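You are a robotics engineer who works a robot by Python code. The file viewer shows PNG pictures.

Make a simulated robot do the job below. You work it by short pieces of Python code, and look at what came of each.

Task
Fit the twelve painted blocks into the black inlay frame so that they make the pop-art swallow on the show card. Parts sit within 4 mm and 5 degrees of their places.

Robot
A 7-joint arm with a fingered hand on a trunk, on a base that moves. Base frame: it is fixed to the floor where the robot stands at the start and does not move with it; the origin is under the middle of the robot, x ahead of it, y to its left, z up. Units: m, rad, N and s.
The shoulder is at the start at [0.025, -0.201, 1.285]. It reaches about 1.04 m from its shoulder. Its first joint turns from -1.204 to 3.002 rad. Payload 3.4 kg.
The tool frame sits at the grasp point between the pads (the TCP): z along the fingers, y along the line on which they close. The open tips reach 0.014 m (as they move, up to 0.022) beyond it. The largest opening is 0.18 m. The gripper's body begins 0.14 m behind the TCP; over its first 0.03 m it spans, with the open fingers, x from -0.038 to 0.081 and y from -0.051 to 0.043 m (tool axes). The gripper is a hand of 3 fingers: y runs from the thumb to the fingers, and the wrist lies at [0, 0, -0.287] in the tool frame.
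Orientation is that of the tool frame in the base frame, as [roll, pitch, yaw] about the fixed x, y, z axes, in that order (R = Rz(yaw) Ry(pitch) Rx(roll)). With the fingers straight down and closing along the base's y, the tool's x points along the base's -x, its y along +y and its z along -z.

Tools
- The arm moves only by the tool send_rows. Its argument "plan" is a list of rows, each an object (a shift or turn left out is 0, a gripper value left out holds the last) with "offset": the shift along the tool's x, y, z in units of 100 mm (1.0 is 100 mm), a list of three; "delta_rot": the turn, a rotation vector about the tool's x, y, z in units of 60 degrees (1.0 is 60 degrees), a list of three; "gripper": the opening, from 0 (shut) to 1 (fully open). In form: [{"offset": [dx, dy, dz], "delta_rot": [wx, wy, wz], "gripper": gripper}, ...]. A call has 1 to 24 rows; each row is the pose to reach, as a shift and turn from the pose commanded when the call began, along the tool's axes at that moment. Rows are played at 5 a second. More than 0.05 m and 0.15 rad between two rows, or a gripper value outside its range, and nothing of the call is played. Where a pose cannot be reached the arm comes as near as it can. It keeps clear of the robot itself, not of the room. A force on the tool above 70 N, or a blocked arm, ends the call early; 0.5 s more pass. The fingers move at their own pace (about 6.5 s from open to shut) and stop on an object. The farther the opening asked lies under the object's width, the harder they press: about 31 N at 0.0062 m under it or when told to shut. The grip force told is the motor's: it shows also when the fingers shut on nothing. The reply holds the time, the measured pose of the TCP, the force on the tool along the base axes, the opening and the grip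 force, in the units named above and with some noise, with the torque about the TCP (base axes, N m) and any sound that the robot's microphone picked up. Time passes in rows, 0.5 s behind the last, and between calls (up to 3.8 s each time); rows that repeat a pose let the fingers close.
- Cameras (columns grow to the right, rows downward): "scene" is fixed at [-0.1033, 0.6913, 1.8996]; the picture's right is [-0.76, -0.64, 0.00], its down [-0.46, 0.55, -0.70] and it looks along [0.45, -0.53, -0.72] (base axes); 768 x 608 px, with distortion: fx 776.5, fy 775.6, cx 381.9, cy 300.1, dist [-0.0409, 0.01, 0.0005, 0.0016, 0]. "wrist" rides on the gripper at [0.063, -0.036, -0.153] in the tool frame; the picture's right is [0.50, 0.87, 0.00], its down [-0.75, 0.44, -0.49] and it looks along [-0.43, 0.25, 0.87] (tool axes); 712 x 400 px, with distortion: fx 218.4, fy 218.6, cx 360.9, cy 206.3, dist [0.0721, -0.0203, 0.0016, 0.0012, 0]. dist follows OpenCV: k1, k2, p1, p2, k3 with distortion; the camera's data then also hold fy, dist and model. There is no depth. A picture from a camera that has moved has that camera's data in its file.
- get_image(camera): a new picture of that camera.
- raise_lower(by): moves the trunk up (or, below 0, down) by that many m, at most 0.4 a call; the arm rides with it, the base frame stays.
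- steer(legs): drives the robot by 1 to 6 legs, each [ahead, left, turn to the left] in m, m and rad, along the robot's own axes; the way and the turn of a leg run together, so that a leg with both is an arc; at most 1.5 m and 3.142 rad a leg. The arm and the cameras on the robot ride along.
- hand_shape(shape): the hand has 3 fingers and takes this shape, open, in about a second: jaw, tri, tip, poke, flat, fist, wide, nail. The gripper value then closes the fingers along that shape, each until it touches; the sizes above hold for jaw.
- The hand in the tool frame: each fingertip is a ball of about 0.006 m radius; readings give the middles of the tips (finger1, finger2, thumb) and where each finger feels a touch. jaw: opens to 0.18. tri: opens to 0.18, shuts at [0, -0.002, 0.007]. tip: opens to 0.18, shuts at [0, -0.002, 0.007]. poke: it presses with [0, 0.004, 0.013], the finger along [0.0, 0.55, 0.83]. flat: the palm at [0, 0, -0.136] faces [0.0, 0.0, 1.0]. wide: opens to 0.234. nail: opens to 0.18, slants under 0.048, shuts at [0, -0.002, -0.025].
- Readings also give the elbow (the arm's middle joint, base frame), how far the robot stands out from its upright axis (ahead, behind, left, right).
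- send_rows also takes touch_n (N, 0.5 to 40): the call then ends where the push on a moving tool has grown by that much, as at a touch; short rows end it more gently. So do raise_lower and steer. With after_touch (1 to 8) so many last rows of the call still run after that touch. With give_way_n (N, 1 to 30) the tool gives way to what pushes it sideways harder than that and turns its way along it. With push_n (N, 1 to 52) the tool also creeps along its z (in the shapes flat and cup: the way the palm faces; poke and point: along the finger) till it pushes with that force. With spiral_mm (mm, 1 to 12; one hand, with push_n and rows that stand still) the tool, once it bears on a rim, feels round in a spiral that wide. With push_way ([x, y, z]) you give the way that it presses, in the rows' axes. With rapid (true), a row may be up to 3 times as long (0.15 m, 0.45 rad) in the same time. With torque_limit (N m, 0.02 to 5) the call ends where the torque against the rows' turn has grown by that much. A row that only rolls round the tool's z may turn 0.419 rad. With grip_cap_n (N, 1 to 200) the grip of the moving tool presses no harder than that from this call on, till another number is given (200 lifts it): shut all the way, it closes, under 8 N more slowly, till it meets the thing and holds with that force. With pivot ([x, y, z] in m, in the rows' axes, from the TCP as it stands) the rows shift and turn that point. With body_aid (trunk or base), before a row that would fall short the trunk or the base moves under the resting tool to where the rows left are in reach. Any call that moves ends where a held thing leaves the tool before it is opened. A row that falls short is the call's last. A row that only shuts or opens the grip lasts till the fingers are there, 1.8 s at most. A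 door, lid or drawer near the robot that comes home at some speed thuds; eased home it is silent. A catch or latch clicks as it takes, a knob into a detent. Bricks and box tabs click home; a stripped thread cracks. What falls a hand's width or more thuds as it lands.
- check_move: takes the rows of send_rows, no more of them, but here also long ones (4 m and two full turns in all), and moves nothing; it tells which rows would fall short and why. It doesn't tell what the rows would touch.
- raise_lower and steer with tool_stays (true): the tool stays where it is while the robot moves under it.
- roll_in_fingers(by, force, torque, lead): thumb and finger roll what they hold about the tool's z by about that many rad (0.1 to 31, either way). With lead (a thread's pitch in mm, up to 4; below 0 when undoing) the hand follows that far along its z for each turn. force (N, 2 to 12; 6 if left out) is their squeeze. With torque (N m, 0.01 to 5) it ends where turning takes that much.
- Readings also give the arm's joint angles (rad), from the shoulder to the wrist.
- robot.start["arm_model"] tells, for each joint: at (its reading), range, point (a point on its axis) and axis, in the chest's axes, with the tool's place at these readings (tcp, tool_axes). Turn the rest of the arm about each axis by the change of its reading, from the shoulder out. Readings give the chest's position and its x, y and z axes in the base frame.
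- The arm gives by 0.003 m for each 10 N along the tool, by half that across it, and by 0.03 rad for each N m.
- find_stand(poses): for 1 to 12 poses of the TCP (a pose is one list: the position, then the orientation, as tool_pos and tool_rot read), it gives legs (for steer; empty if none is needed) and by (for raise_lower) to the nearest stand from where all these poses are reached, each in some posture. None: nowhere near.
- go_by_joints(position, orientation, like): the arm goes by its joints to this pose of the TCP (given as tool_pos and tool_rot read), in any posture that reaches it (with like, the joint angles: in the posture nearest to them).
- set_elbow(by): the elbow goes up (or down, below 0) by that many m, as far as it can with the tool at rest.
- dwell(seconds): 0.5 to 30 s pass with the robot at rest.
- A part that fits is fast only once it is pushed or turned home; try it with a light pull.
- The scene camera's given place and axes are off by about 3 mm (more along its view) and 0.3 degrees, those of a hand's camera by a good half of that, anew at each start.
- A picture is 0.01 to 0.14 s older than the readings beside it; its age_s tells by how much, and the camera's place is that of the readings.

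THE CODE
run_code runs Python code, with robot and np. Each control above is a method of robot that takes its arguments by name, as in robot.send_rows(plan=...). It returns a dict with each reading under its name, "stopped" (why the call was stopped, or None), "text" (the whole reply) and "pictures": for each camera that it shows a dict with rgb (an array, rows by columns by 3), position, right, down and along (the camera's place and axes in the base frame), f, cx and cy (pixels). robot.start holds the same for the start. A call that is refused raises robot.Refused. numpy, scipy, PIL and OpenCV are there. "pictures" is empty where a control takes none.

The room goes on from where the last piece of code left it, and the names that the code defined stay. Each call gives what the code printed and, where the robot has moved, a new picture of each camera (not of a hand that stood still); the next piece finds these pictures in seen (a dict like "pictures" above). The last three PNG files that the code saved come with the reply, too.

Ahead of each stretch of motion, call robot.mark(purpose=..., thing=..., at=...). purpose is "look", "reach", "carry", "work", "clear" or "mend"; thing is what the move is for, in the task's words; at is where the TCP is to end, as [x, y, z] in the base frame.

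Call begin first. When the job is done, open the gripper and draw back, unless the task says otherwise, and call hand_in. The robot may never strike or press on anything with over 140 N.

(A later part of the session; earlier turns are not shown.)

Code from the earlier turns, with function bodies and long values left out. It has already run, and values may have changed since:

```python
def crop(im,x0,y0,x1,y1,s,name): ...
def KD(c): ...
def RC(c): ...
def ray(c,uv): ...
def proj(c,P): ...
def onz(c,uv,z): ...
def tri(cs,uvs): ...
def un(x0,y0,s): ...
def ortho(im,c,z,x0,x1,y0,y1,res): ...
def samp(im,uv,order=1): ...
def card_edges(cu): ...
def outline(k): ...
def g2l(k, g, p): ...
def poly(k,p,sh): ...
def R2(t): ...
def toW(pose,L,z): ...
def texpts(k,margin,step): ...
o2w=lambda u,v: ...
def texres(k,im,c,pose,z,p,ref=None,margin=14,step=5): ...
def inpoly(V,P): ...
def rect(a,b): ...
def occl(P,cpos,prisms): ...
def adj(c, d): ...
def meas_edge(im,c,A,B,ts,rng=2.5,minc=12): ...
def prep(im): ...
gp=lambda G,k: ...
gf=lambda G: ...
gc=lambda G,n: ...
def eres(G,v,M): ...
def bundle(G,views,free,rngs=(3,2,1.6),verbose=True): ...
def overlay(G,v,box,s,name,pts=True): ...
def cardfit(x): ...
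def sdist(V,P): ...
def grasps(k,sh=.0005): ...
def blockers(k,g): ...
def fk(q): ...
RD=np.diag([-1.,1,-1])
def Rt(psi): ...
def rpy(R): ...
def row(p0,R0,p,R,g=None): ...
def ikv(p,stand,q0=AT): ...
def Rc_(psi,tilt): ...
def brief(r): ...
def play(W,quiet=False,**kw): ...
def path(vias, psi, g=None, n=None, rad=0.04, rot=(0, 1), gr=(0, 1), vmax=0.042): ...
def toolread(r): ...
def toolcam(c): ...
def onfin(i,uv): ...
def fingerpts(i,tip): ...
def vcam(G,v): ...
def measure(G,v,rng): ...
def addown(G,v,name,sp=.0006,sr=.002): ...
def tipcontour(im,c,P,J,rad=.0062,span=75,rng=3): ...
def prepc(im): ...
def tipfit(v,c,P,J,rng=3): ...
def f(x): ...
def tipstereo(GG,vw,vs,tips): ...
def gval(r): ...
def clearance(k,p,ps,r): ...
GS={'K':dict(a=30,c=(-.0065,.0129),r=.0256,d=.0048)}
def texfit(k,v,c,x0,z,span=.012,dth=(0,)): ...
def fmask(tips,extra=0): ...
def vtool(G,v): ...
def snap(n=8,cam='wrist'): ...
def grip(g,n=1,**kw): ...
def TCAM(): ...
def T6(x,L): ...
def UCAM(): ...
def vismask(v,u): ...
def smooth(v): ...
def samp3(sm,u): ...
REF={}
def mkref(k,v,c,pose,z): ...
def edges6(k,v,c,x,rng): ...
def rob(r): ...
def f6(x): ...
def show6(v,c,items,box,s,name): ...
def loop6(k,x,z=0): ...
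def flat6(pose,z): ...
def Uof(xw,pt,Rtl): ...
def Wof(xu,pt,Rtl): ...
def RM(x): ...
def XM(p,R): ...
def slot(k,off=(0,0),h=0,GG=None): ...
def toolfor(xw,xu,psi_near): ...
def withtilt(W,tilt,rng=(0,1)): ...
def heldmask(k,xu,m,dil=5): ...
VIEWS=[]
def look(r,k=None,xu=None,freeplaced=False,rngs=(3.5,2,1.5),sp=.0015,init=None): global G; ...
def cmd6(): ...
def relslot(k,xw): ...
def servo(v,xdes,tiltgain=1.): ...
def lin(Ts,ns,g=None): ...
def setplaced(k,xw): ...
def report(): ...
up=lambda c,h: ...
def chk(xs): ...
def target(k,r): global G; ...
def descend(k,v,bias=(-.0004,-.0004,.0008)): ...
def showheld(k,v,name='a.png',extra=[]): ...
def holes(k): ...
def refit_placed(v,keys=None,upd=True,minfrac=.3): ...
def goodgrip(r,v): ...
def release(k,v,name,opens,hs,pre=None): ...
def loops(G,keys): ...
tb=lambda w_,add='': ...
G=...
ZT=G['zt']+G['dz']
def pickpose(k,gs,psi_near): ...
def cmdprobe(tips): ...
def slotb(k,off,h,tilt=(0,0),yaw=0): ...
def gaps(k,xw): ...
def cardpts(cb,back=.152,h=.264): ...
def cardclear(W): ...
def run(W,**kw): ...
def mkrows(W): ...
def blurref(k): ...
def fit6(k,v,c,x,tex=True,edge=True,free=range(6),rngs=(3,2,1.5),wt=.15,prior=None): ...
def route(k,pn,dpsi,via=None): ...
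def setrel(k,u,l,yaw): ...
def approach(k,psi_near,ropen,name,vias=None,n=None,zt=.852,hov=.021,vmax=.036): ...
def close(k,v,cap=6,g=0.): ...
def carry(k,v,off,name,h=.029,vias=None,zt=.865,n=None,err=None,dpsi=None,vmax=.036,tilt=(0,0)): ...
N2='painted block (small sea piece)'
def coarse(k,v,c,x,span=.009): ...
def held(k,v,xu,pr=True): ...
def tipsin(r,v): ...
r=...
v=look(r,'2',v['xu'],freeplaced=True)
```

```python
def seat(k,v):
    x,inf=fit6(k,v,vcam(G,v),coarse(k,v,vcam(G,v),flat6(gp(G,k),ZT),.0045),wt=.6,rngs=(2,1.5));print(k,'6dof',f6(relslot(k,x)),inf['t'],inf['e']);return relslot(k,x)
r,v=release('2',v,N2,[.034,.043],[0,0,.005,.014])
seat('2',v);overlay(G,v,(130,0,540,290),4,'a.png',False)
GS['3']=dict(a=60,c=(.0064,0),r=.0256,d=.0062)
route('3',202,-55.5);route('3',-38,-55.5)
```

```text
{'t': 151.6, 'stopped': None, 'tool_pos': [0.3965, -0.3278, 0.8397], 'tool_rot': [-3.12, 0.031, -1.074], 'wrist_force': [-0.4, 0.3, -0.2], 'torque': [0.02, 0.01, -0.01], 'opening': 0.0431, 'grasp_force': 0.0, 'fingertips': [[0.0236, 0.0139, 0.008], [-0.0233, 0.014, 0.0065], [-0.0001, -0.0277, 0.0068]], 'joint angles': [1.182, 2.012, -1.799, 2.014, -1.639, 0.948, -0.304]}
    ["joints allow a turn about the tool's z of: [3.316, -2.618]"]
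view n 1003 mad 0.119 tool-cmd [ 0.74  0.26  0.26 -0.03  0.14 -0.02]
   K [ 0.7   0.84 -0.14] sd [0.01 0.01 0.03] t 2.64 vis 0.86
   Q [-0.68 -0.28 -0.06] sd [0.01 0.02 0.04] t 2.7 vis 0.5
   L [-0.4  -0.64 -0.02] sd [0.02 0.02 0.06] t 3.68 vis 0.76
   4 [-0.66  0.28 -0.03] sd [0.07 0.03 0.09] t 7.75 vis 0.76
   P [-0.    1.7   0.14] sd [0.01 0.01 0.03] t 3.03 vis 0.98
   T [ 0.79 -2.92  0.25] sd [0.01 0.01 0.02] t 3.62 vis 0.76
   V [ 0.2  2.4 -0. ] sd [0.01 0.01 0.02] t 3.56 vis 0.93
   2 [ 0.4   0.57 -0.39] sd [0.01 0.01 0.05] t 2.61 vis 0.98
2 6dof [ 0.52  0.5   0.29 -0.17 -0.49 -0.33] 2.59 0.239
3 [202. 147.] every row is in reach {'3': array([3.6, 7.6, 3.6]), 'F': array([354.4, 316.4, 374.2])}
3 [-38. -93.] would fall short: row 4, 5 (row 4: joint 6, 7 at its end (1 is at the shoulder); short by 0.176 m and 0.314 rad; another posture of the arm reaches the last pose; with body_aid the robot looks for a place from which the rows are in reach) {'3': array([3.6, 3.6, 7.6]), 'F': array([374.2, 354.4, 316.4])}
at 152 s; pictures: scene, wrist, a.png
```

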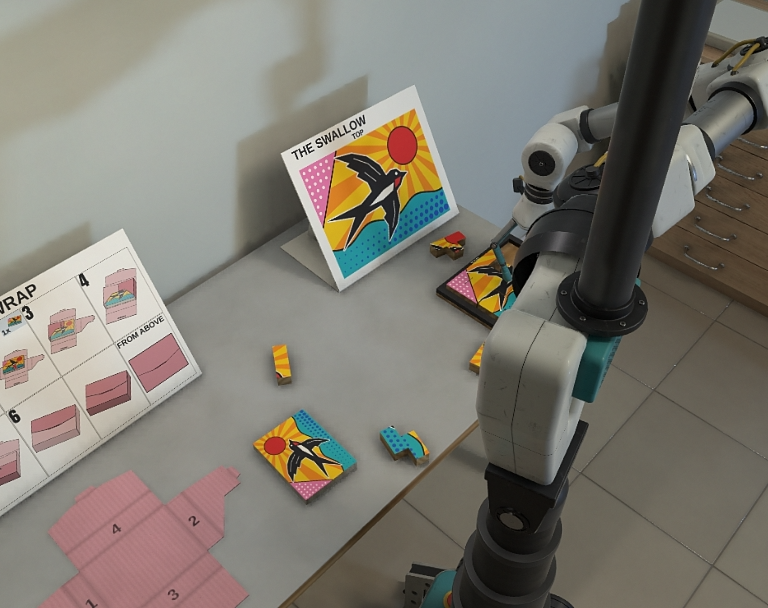

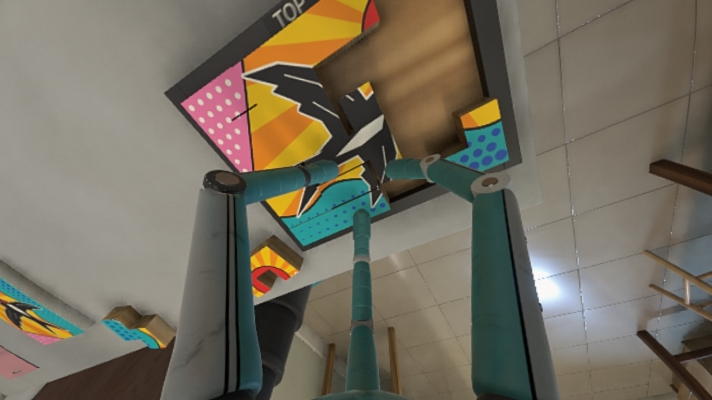

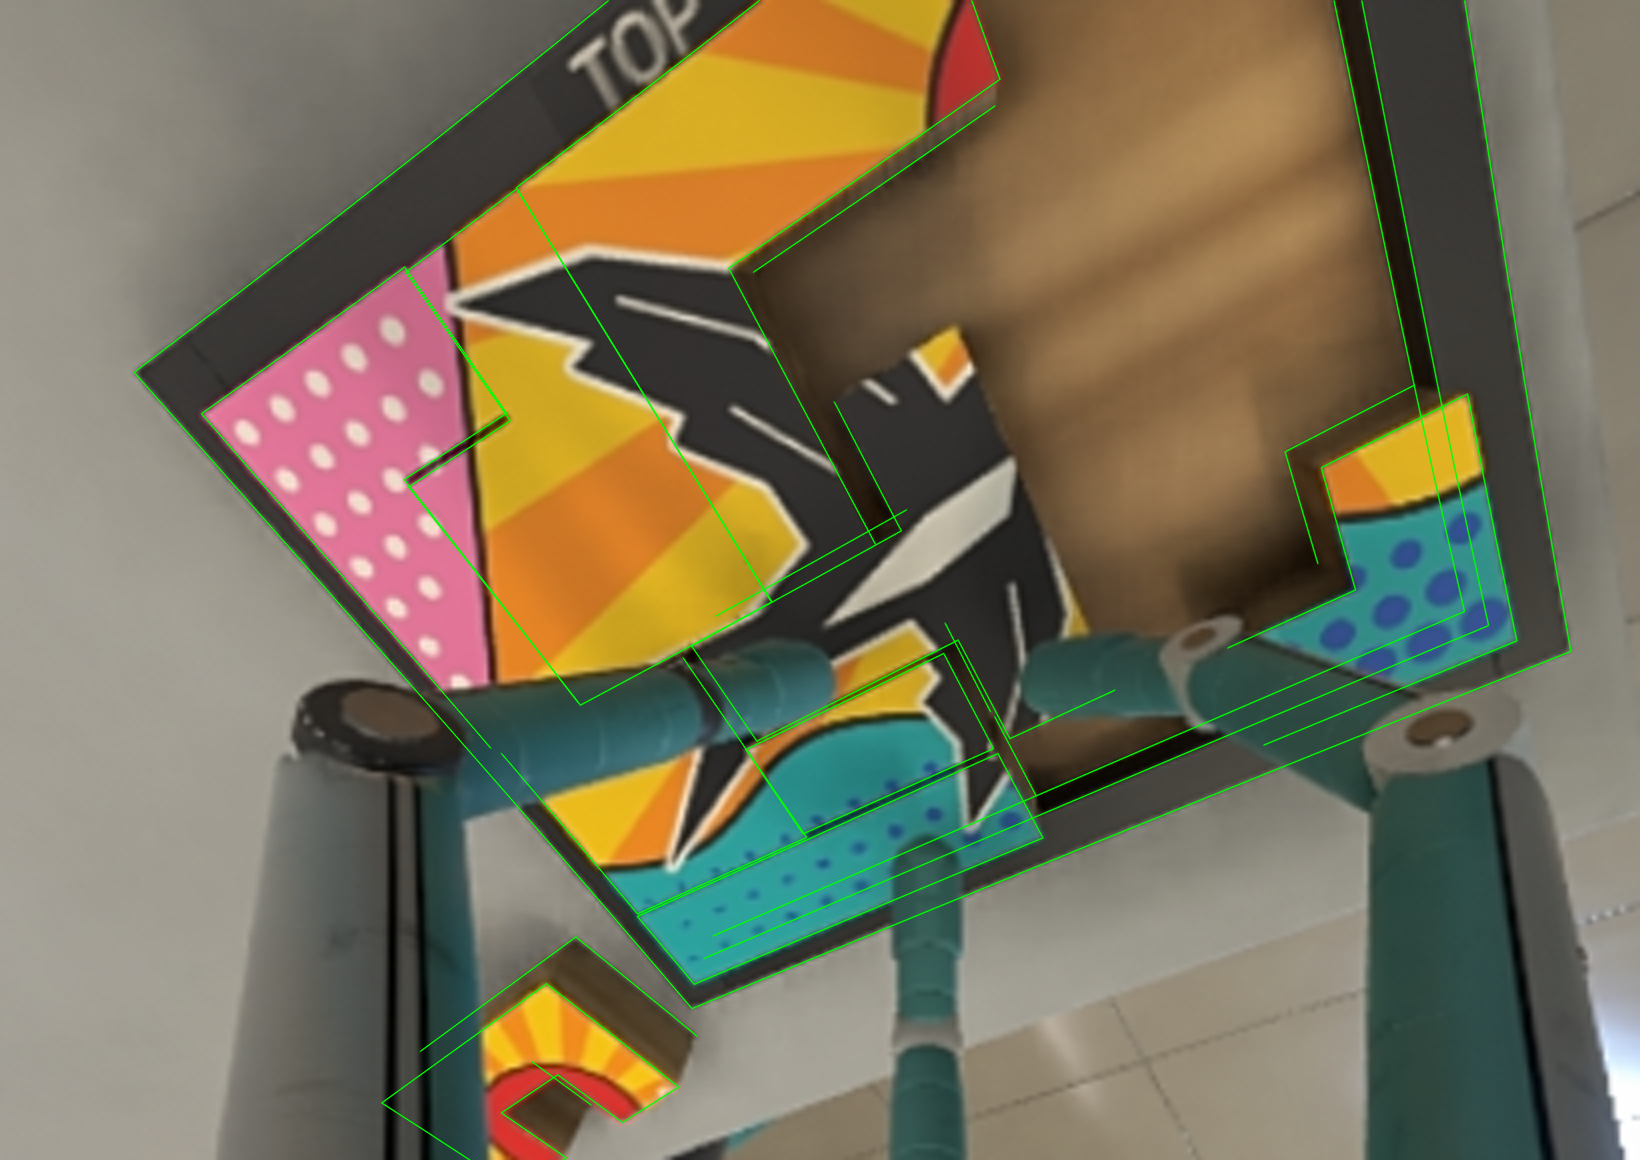

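```python
setrel('4',-.68,.25,.1)
N3='painted block (three-cell ray bar)'
r=approach('3',202,.034,N3)
v=target('3',r)
r=descend('3',v,bias=(0,0,.0003));v=target('3',r)
if not r['stopped']:
    r,v=close('3',v,7);tipsin(r,v);showheld('3',v)
```

```text
[0.6361 0.1133 0.8025] 202.05442416603364 {'3': array([3.8, 8. , 3.8]), 'F': array([354.5, 316. , 374.6])}
{'t': 156.0, 'stopped': None, 'tool_pos': [0.6366, 0.1131, 0.8239], 'tool_rot': [3.138, 0.004, 0.388], 'wrist_force': [0.9, 0.1, 0.2], 'torque': [0.01, -0.04, -0.01], 'opening': 0.0537, 'grasp_force': 0.1, 'fingertips': [[0.0287, 0.016, 0.0088], [-0.029, 0.0167, 0.0073], [0.0, -0.0338, 0.0069]], 'joint angles': [1.323, 0.702, -1.634, 1.585, -1.785, 1.347, -0.843]}
    ["joints allow a turn about the tool's z of: [3.84, -2.094]"]
view n 249 mad 0.117 tool-cmd [-0.75  0.77  0.82 -0.3  -0.    0.15]
piece moved [ 0.01 -0.    0.    0.    0.    0.17] {'ne': 135, 'e': 0.066, 't': 0, 'sd': array([0.11, 0.09, 0.  , 0.  , 0.  , 0.19])}
tool-goal [-0.75  0.76 21.82 -0.3  -0.   -0.02]
{'t': 157.5, 'stopped': None, 'tool_pos': [0.6378, 0.1128, 0.8012], 'tool_rot': [3.138, 0.006, 0.388], 'wrist_force': [-0.4, -0.3, 0.3], 'torque': [-0.02, 0.0, -0.04], 'opening': 0.0537, 'grasp_force': 0.0, 'fingertips': [[0.0287, 0.016, 0.0088], [-0.029, 0.0167, 0.0073], [0.0, -0.0338, 0.0069]], 'joint angles': [1.292, 0.693, -1.642, 1.553, -1.806, 1.316, -0.855]}
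    ["joints allow a turn about the tool's z of: [4.014, -2.094]"]
view n 212 mad 0.166 tool-cmd [-0.86  0.19  0.2  -0.3   0.12  0.1 ]
piece moved [ 0.01  0.01  0.    0.    0.   -0.27] {'ne': 169, 'e': 0.135, 't': 0, 'sd': array([0.08, 0.07, 0.  , 0.  , 0.  , 0.15])}
tool-goal [-0.14 -0.57 -0.92 -0.3   0.12  0.22]
{'t': 159.5, 'stopped': None, 'tool_pos': [0.6366, 0.1128, 0.8014], 'tool_rot': [3.138, 0.004, 0.388], 'wrist_force': [-0.7, 0.4, 0.6], 'torque': [-0.01, 0.0, 0.03], 'opening': 0.0273, 'grasp_force': 6.9, 'fingertips': [[0.0124, 0.005, 0.0055], [-0.0215, 0.0138, 0.0082], [-0.0002, -0.0156, 0.0056]], 'joint angles': [1.292, 0.691, -1.642, 1.557, -1.806, 1.316, -0.853]}
    ['touch: [[0.0097, 0.0069, 0.0063], [-0.0182, 0.0108, 0.0068], [-0.0035, -0.0133, 0.0065]]', "joints allow a turn about the tool's z of: [4.014, -2.094]"]
held [   7.25    5.02   -0.17   -1.36    2.92 -148.36] {'ne': 77, 'e': 0.096, 't': 1.22}
view n 97 mad 0.129 tool-cmd [-0.81 -0.43  0.27 -0.26  0.07  0.22]
piece rel slot (up,left,h,tilt,yaw) [184.31 519.94  -7.43   2.22  -2.    57.21]
[array([ 16.4, -10.3,  -6.3]), array([-17.2,   0.1,  -7.1]), array([16.5, 13.9, -6.3])]
at 160 s; pictures: scene, wrist, a.png
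```

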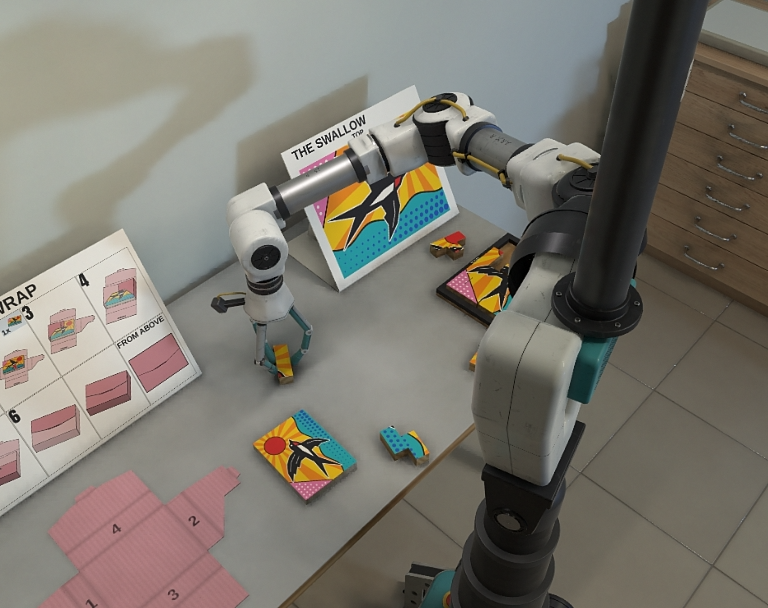

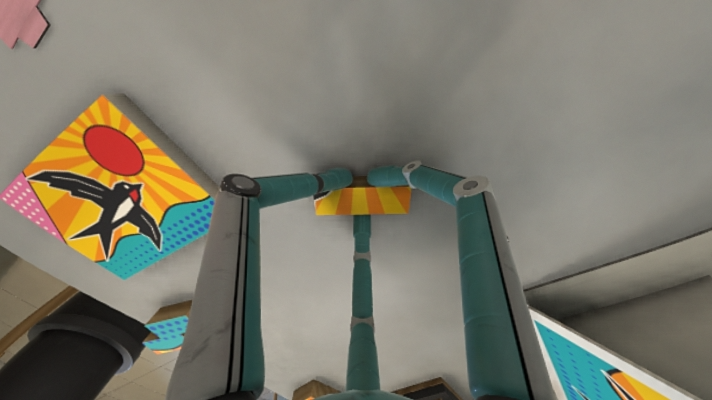

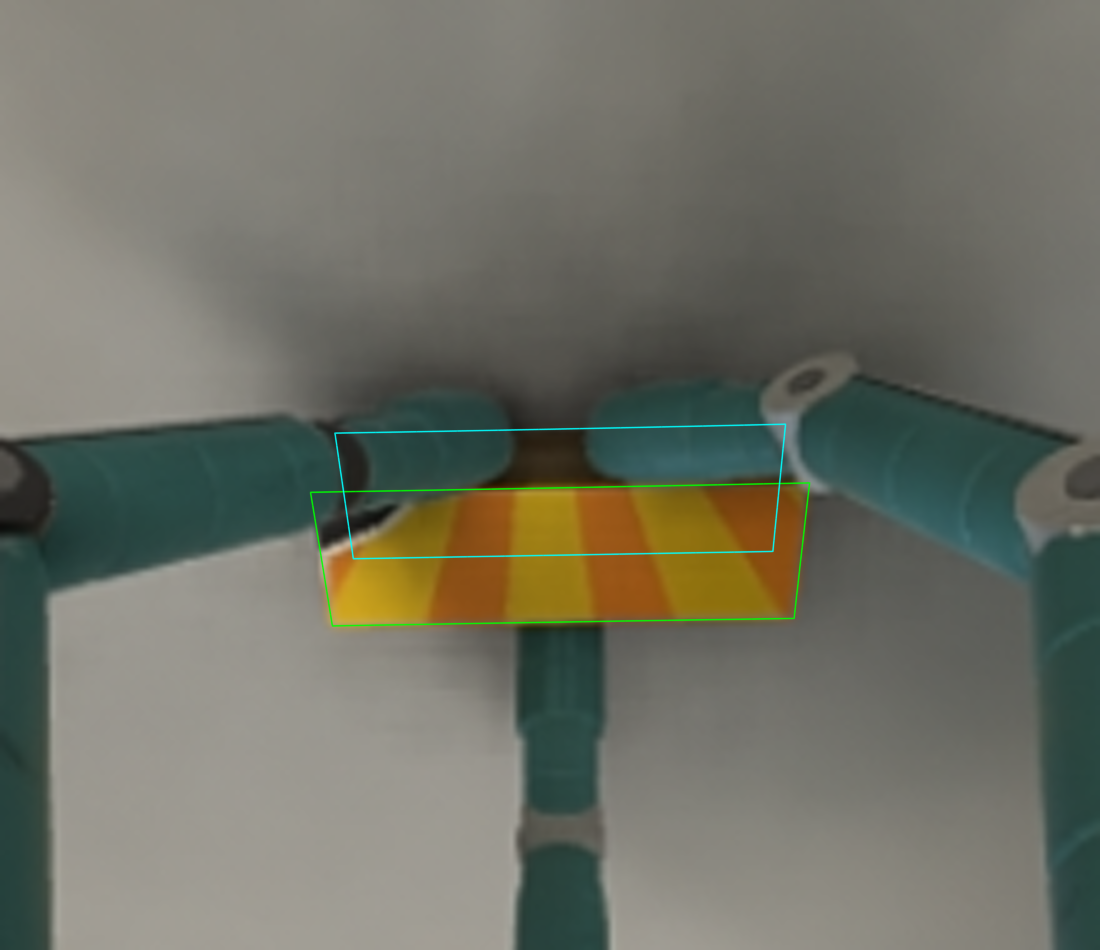

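```python
r,v=carry('3',v,(2.5,-6),N3,h=.031)
refit_placed(v,'PTVL2',False);gaps('3',v['xw']);tipsin(r,v)
showheld('3',v,extra=holes('3'))
```

```text
{'t': 164.8, 'stopped': None, 'tool_pos': [0.428, -0.4079, 0.8415], 'tool_rot': [3.113, 0.051, -0.611], 'wrist_force': [-0.1, 0.0, -0.3], 'torque': [0.01, -0.01, -0.01], 'opening': 0.0258, 'grasp_force': 7.1, 'fingertips': [[0.0112, 0.0051, 0.007], [-0.0215, 0.0138, 0.0082], [0.0004, -0.014, 0.0061]], 'joint angles': [1.248, 1.948, -1.792, 1.751, -1.539, 1.077, -0.979]}
    ['touch: [[0.0076, 0.0076, 0.0057], [-0.0192, 0.0118, 0.0072], [-0.0035, -0.0116, 0.0056]]', "joints allow a turn about the tool's z of: [4.014, -1.92]"]
held [   8.54    5.4    -2.32   -2.61   10.16 -148.31] {'ne': 34, 'e': 0.272, 't': 2.22}
view n 825 mad 0.163 tool-cmd [ 0.61  1.01  0.44 -0.42  0.13  0.12]
piece rel slot (up,left,h,tilt,yaw) [ 1.63 -4.62 29.38 -3.13 -6.72  0.27]
   P [-0.04  1.73  0.14] sd [0.01 0.01 0.02] t 2.61 vis 1.0
   T hidden 0.28
   V [ 0.18  2.49 -0.03] sd [0.01 0.01 0.02] t 3.3 vis 1.0
   L [-0.49 -0.61  0.05] sd [0.04 0.04 0.16] t 2.22 vis 0.44
   2 hidden 0.15
 bottom centre [ 4.17 -5.81] h 29.56
   left ['T gap 3.6 z 4.7']
   right ['F gap -5.1 z 20.2']
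[array([15.8, -9.8, -8.1]), array([-16.2,  -0.1,  -3.1]), array([16.9, 12.1, -6.2])]
at 165 s; pictures: scene, wrist, a.png
```

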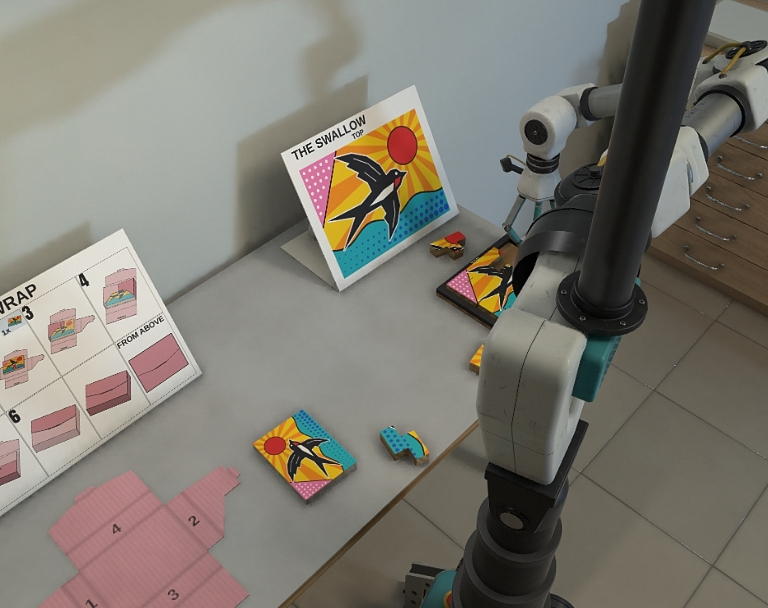

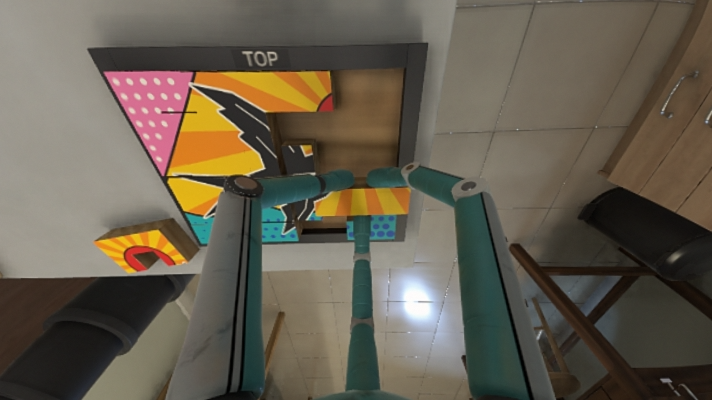

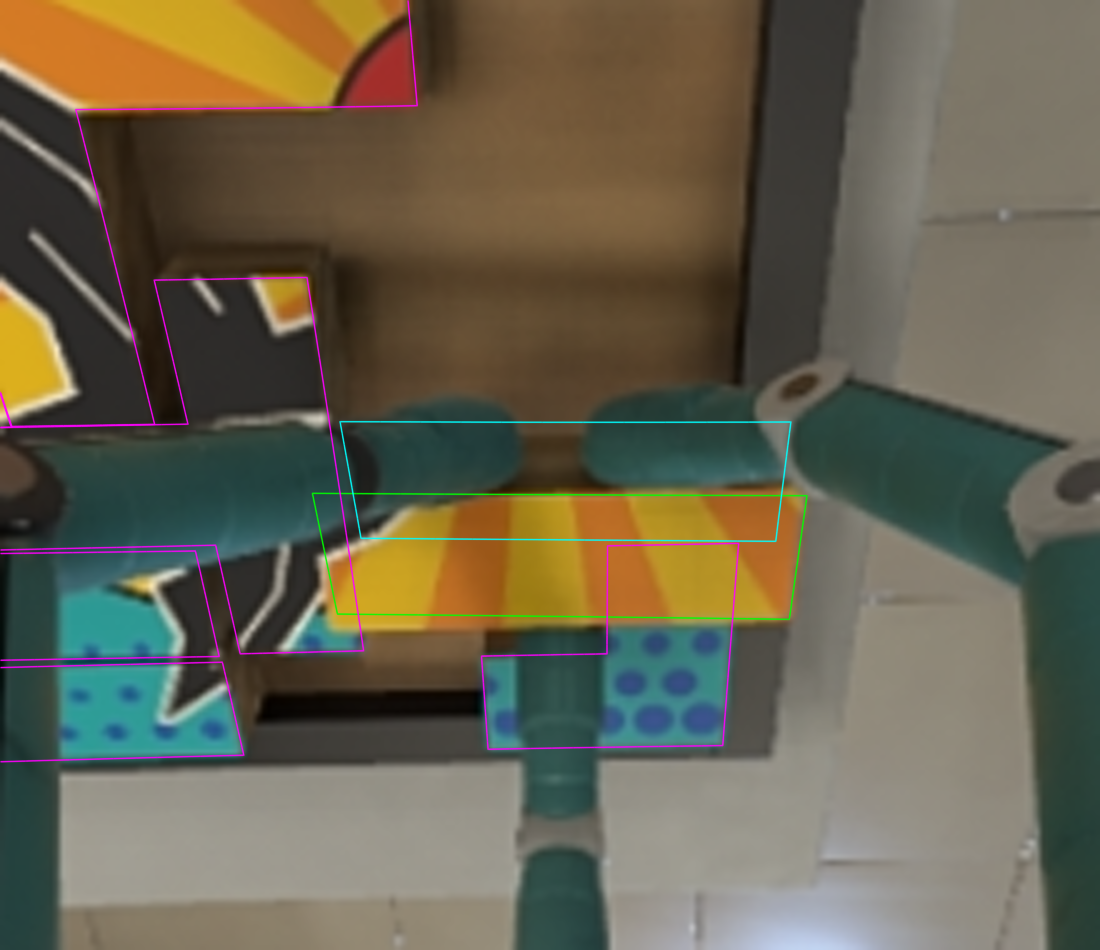

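```python
def held(k,v,xu,pr=True):
    c=UCAM()
    if k=='3':
        x2,inf2=fit6(k,v,c,xu,wt=.15,rngs=(3,2.2,1.6,1.6),prior=(xu,np.array([.003,.003,.001,.03,.03,.04])))
    else:
        x,inf=fit6(k,v,c,coarse(k,v,c,xu),edge=False,rngs=(3,2));x2,inf2=fit6(k,v,c,x,wt=.6,rngs=(1.6,))
    if pr: print('held',f6(x2),inf2)
    return x2
x0=np.array([.0066,.0045,.0001,0,0,np.radians(-148.6)])
xa=held('3',dict(VIEWS[-2],mask=VIEWS[-2]['fm']),x0)
v=look(r,'3',x0);gaps('3',v['xw']);tipsin(r,v);showheld('3',v)
```

```text
held [   7.31    5.05   -0.32   -1.46    2.28 -148.62] {'ne': 77, 'e': 0.093, 't': 1.25, 'sd': array([0.22, 0.2 , 0.44, 0.76, 0.69, 0.52])}
held [   8.28    5.19   -0.2    -1.93    2.06 -148.56] {'ne': 76, 'e': 0.135, 't': 2.52, 'sd': array([0.23, 0.19, 0.46, 0.74, 0.68, 0.5 ])}
view n 821 mad 0.162 tool-cmd [ 0.6   1.    0.43 -0.41  0.13  0.12]
piece rel slot (up,left,h,tilt,yaw) [ 2.07 -4.59 31.47  0.52  0.55 -0.1 ]
 bottom centre [ 1.86 -4.39] h 31.47
   left ['T gap 2.1 z 10.0']
   down ['L gap 2.9 z 9.6']
   right ['F gap -3.7 z 20.6']
[array([ 16.3, -10.2,  -7.5]), array([-16.1,  -0.5,  -7.2]), array([17.1, 11.8, -6.8])]
at 165 s; pictures: a.png
```

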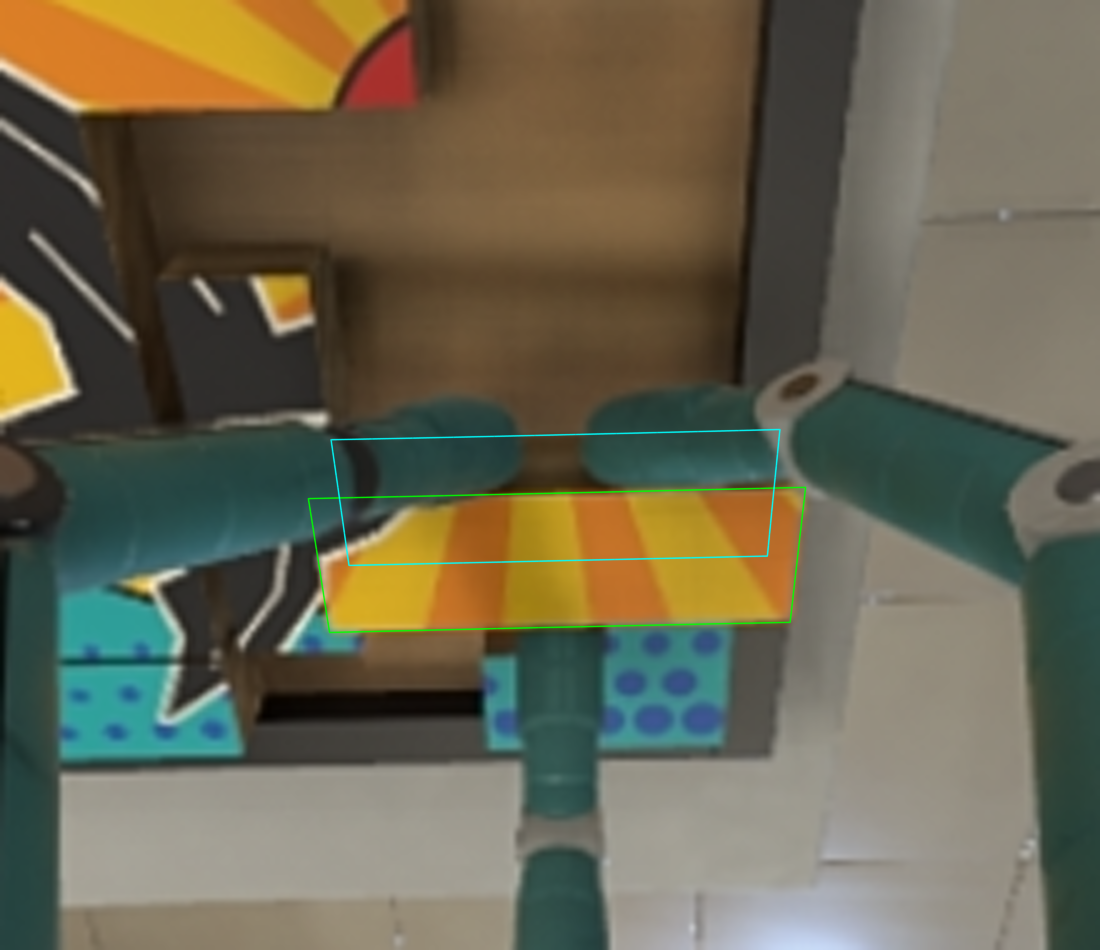

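```python
r=run(lin([servo(v,slotb('3',(1.5,-5.3),.024),.5),servo(v,slotb('3',(1,-5),.0165),.5),servo(v,slotb('3',(.9,1.2),.0145),.5)],[2,2,3]),touch_n=5)
v=look(r,'3',v['xu'])
def refit_moved(v,keys):
    c=vcam(G,v)
    for k in keys:
        x0=flat6(gp(G,k),ZT)
        if vismask(v,proj(c,T6(x0,REF[k][0]))).mean()<.33: continue
        x=coarse(k,v,c,x0,.0045);G[k+'_0'],G[k+'_1']=x[:2]
setrel('T',.8,relslot('3',v['xw'])[1]*1000-.65,.2);v=look(r,'3',v['xu'],freeplaced=True)
refit_placed(v,'PTVL2Q',False,.2);gaps('3',v['xw']);showheld('3',v,extra=holes('3'))
```

```text
{'t': 166.6, 'stopped': None, 'tool_pos': [0.4263, -0.4038, 0.8246], 'tool_rot': [3.112, 0.049, -0.611], 'wrist_force': [1.6, -0.6, -0.5], 'torque': [-0.01, -0.01, 0.03], 'opening': 0.0258, 'grasp_force': 7.3, 'fingertips': [[0.0112, 0.0051, 0.007], [-0.0223, 0.0148, 0.0084], [0.0004, -0.014, 0.0061]], 'joint angles': [1.234, 1.925, -1.824, 1.747, -1.548, 1.03, -0.96]}
    ['touch: [[0.0078, 0.0079, 0.0059], [-0.0192, 0.0111, 0.0075], [-0.0039, -0.0121, 0.0062]]', "joints allow a turn about the tool's z of: [4.014, -1.92]"]
held [   8.21    5.24   -0.05   -2.29    2.63 -148.54] {'ne': 71, 'e': 0.105, 't': 2.51, 'sd': array([0.22, 0.18, 0.46, 0.73, 0.62, 0.53])}
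view n 809 mad 0.146 tool-cmd [ 0.03  0.39  1.12 -0.14  0.35  0.05]
piece rel slot (up,left,h,tilt,yaw) [ 0.41  0.49 15.38  0.53 -0.18 -0.06]
held [   8.19    5.23   -0.     -2.36    2.71 -148.54] {'ne': 71, 'e': 0.11, 't': 2.53, 'sd': array([0.22, 0.18, 0.46, 0.72, 0.62, 0.52])}
view n 831 mad 0.123 tool-cmd [-0.04  0.43  1.2  -0.15  0.33  0.03]
piece rel slot (up,left,h,tilt,yaw) [ 0.37  0.52 15.5   0.53 -0.29 -0.07]
   P [-0.07  1.78  0.13] sd [0.01 0.01 0.02] t 2.79 vis 0.97
   T [ 0.4  -0.09  0.34] sd [0.02 0.01 0.03] t 3.67 vis 0.3
   V [ 0.13  2.52 -0.02] sd [0.01 0.01 0.02] t 3.54 vis 0.95
   L [-0.48 -0.53  0.01] sd [0.04 0.03 0.12] t 1.68 vis 0.59
   2 [ 0.29  0.68 -0.43] sd [0.05 0.02 0.17] t 2.83 vis 0.3
   Q [-0.83 -0.18 -0.19] sd [0.01 0.02 0.06] t 3.16 vis 0.68
 bottom centre [0.48 0.72] h 15.5
   left ['T gap -0.3 z -5.9']
   down ['L gap 1.8 z -6.6']
   right ['F gap 1.4 z 4.6']
at 167 s; pictures: scene, wrist, a.png
```

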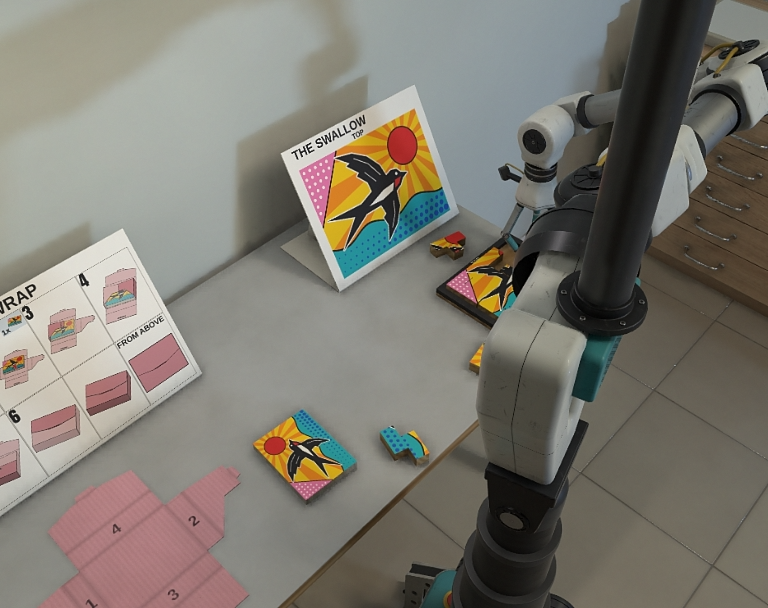

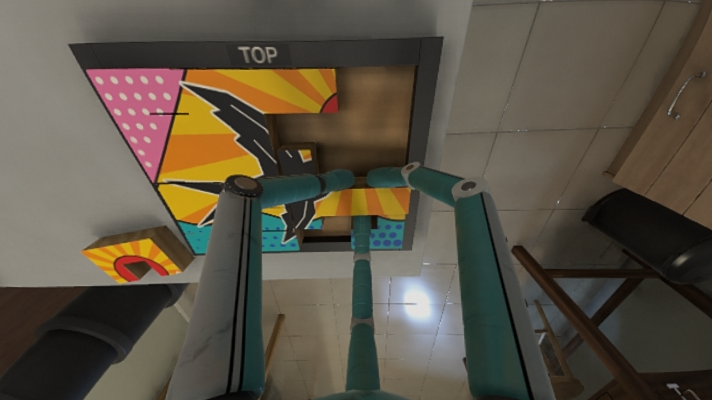

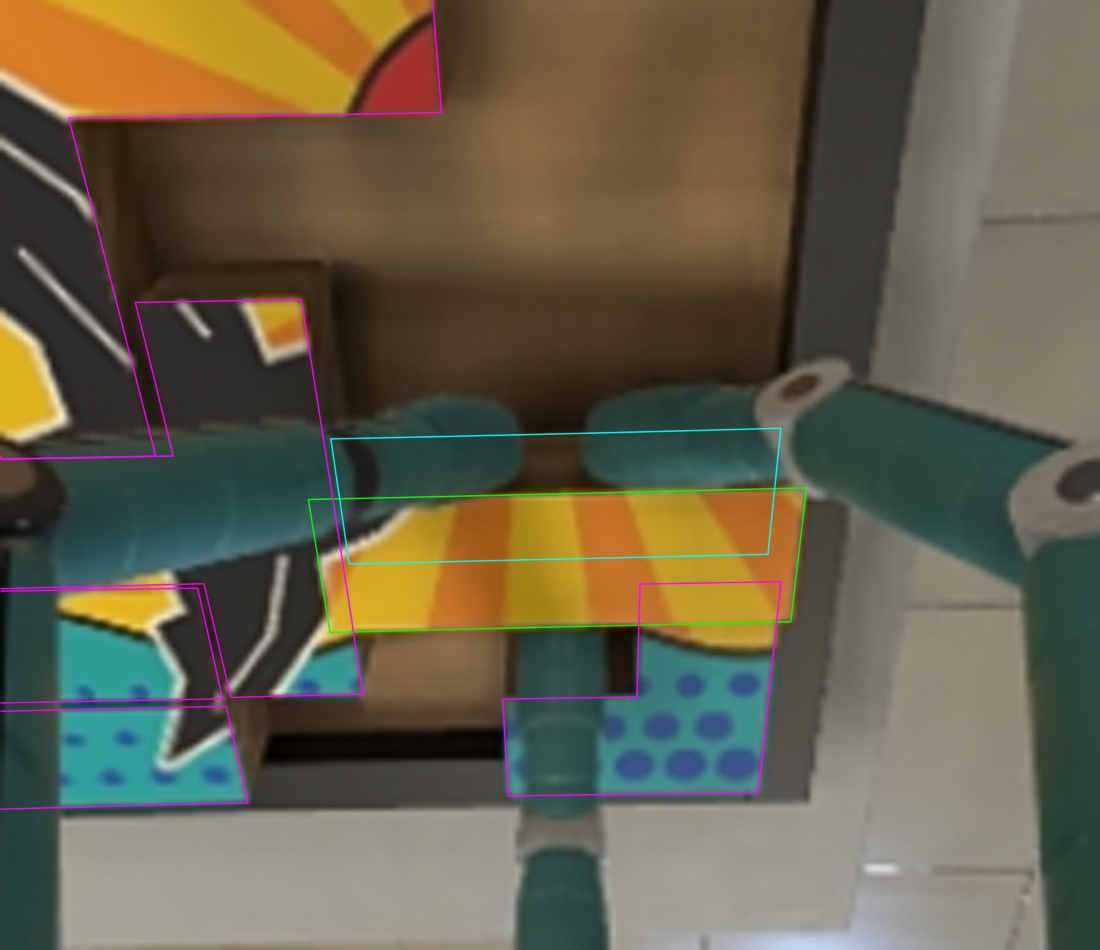

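```python
refit_placed(v,'PTVL2Q',True,.25)
r=run(lin([servo(v,slotb('3',(.9,1.7),.0125),.4),servo(v,slotb('3',(.9,1.4),.002),.4),servo(v,slotb('3',(.9,1.3),-.0008),.4)],[1,3,1]),touch_n=4)
v=look(r,'3',v['xu'],freeplaced=True);gaps('3',v['xw'])
if not r['stopped'] and relslot('3',v['xw'])[2]<.002:
    r,v=release('3',v,N3,[.038,.045],[0,.001,.005,.013,.024]);seat('3',v)
overlay(G,v,(60,0,470,290),4,'a.png',False)
```

```text
P [-0.07  1.78  0.13] sd [0.01 0.01 0.02] t 2.79 vis 0.97
   T [ 0.4  -0.09  0.34] sd [0.02 0.01 0.03] t 3.67 vis 0.3
   V [ 0.13  2.52 -0.02] sd [0.01 0.01 0.02] t 3.54 vis 0.95
   L [-0.48 -0.53  0.01] sd [0.04 0.03 0.12] t 1.68 vis 0.59
   2 [ 0.29  0.68 -0.43] sd [0.05 0.02 0.17] t 2.83 vis 0.3
   Q [-0.83 -0.18 -0.19] sd [0.01 0.02 0.06] t 3.16 vis 0.68
{'t': 167.9, 'stopped': None, 'tool_pos': [0.4267, -0.4011, 0.8093], 'tool_rot': [3.112, 0.051, -0.61], 'wrist_force': [-0.9, -0.6, 3.2], 'torque': [0.0, 0.05, -0.03], 'opening': 0.0258, 'grasp_force': 6.8, 'fingertips': [[0.0112, 0.0051, 0.007], [-0.0223, 0.0148, 0.0084], [0.0004, -0.014, 0.0061]], 'joint angles': [1.222, 1.895, -1.854, 1.724, -1.545, 0.988, -0.955]}
    ['touch: [[0.0082, 0.007, 0.006], [-0.0189, 0.0124, 0.0068], [-0.0032, -0.0108, 0.006]]', "joints allow a turn about the tool's z of: [3.84, -1.92]"]
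held [   8.22    5.3     0.29   -1.95    2.56 -148.53] {'ne': 75, 'e': 0.1, 't': 2.65, 'sd': array([0.26, 0.2 , 0.55, 0.78, 0.64, 0.54])}
view n 891 mad 0.158 tool-cmd [ 0.66  0.71  1.7   0.06  0.31 -0.04]
piece rel slot (up,left,h,tilt,yaw) [ 1.54  1.59 -0.    0.26  0.16 -0.07]
 bottom centre [1.48 1.69] h -0.0
   left ['T gap 0.0 z -21.6']
   down ['L gap 2.5 z -21.8']
   right ['F gap 2.4 z -10.7']
{'t': 170.3, 'stopped': None, 'tool_pos': [0.4265, -0.4025, 0.8305], 'tool_rot': [3.111, 0.047, -0.611], 'wrist_force': [0.1, 0.7, 0.6], 'torque': [0.0, 0.03, -0.01], 'opening': 0.0464, 'grasp_force': 0.0, 'fingertips': [[0.0249, 0.0144, 0.0064], [-0.0256, 0.0149, 0.0071], [0.0002, -0.0289, 0.0073]], 'joint angles': [1.239, 1.936, -1.806, 1.761, -1.55, 1.052, -0.955]}
    ["joints allow a turn about the tool's z of: [3.84, -1.92]"]
view n 908 mad 0.145 tool-cmd [ 0.3   1.49 -0.14  0.05  0.18 -0.05]
   K [ 0.59  0.88 -0.11] sd [0.01 0.01 0.02] t 3.48 vis 1.0
   Q hidden 0.15
   L [-0.5  -0.55 -0.02] sd [0.03 0.03 0.09] t 2.1 vis 0.77
   4 [-0.62  0.39 -0.19] sd [0.08 0.03 0.11] t 7.83 vis 0.86
   P [-0.12  1.74  0.16] sd [0.01 0.01 0.02] t 2.57 vis 0.86
   T [0.41 1.31 0.45] sd [0.02 0.01 0.02] t 3.6 vis 0.37
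   V [ 0.09  2.48 -0.01] sd [0.01 0.01 0.02] t 3.56 vis 0.92
   2 [ 0.35  0.65 -0.45] sd [0.02 0.01 0.07] t 3.18 vis 0.77
   3 [1.12 1.61 0.61] sd [0.05 0.03 0.09] t 2.73 vis 0.92
3 6dof [ 0.9   1.65 -0.62  0.21 -0.9   0.53] 2.66 0.266
at 170 s; pictures: scene, wrist, a.png
```

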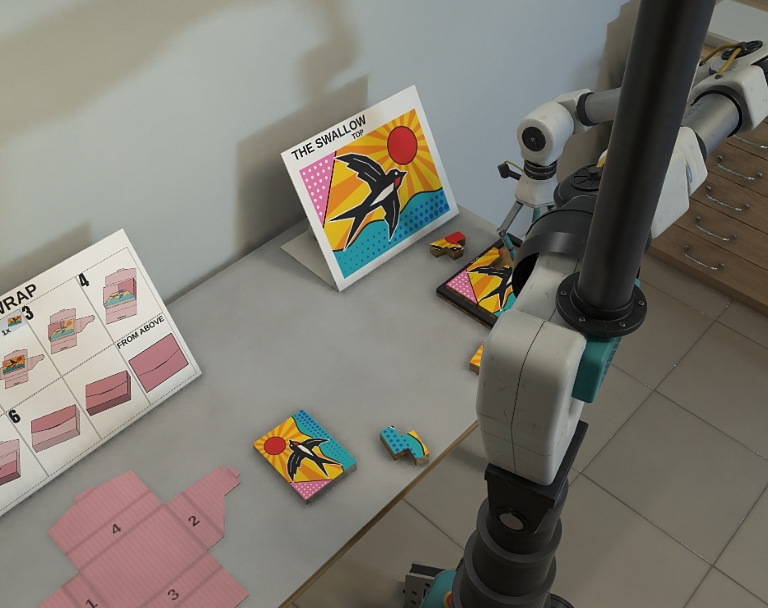

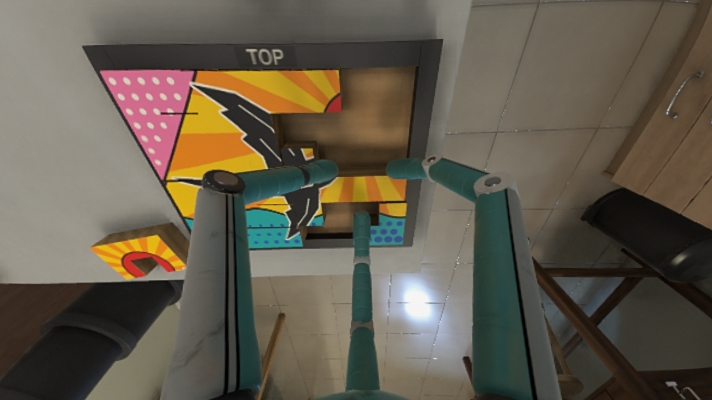

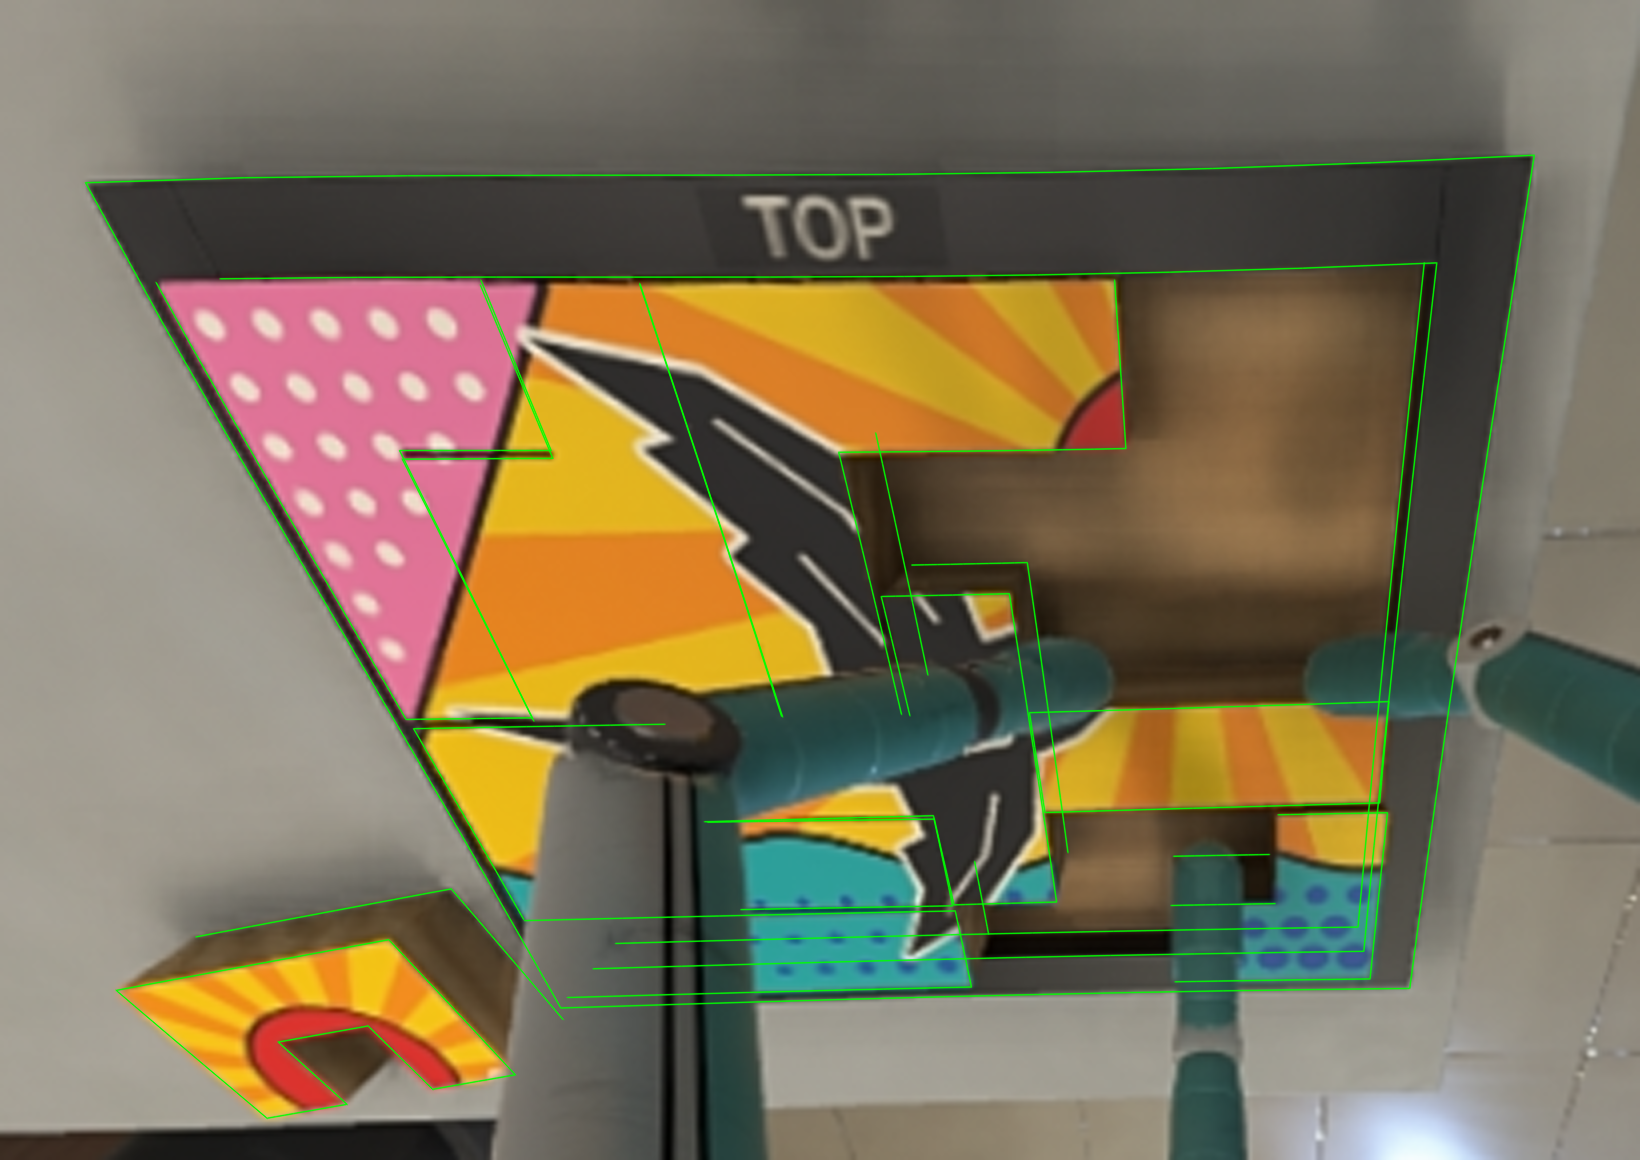

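```python
setrel('4',-.65,.3,.05)
GS['S']=dict(a=32,c=(-.0125,.0072),r=.024,d=.0039)
NS='painted block (S with the sea dots)'
route('S',131,107,via=[.43,-.14,.86])
r=approach('S',131,.032,NS,vias=[[.44,-.14,.856]])
v=target('S',r)
r=descend('S',v,bias=(0,0,.0003));v=target('S',r)
crop(v['rgb'],260,110,460,270,6,'a.png')
```

```text
S [131. 238.] every row is in reach {'S': array([4.6, 4.8, 8.2]), 'F': array([286.7, 328.1, 340.2])}
[0.3606 0.11   0.8048] 131.39197215176765 {'S': array([4.6, 4.8, 8.2]), 'F': array([286.7, 328.1, 340.2])}
{'t': 174.9, 'stopped': None, 'tool_pos': [0.361, 0.1093, 0.8272], 'tool_rot': [-3.139, 0.004, -0.842], 'wrist_force': [-0.7, 0.4, -0.1], 'torque': [0.02, 0.01, 0.01], 'opening': 0.0509, 'grasp_force': 0.1, 'fingertips': [[0.0265, 0.016, 0.0073], [-0.0276, 0.0151, 0.0069], [0.0004, -0.0314, 0.0073]], 'joint angles': [1.155, 0.726, -1.686, 2.332, -2.087, 1.511, 1.114]}
    ["joints allow a turn about the tool's z of: [2.269, -4.712]"]
view n 190 mad 0.12 tool-cmd [0.12 0.37 1.83 0.06 0.17 0.27]
piece moved [-0.   -0.02  0.    0.    0.    0.06] {'ne': 169, 'e': 0.102, 't': 0, 'sd': array([0.08, 0.07, 0.  , 0.  , 0.  , 0.17])}
tool-goal [ 0.14  0.38 22.83  0.06  0.17  0.22]
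{'t': 176.4, 'stopped': None, 'tool_pos': [0.3605, 0.1072, 0.8036], 'tool_rot': [-3.14, 0.004, -0.852], 'wrist_force': [0.2, 0.6, 0.0], 'torque': [-0.01, -0.01, 0.0], 'opening': 0.0509, 'grasp_force': 0.0, 'fingertips': [[0.0265, 0.016, 0.0073], [-0.0276, 0.0151, 0.0069], [0.0004, -0.0314, 0.0073]], 'joint angles': [1.115, 0.731, -1.71, 2.3, -2.14, 1.478, 1.103]}
    ["joints allow a turn about the tool's z of: [2.443, -4.712]"]
view n 181 mad 0.102 tool-cmd [-0.51 -1.32  1.22  0.04  0.16  0.04]
piece moved [-0.03  0.03  0.    0.    0.   -0.11] {'ne': 175, 'e': 0.086, 't': 0, 'sd': array([0.07, 0.06, 0.  , 0.  , 0.  , 0.14])}
tool-goal [-0.62 -1.69 -0.91  0.04  0.16 -0.12]
at 176 s; pictures: scene, wrist, a.png
```

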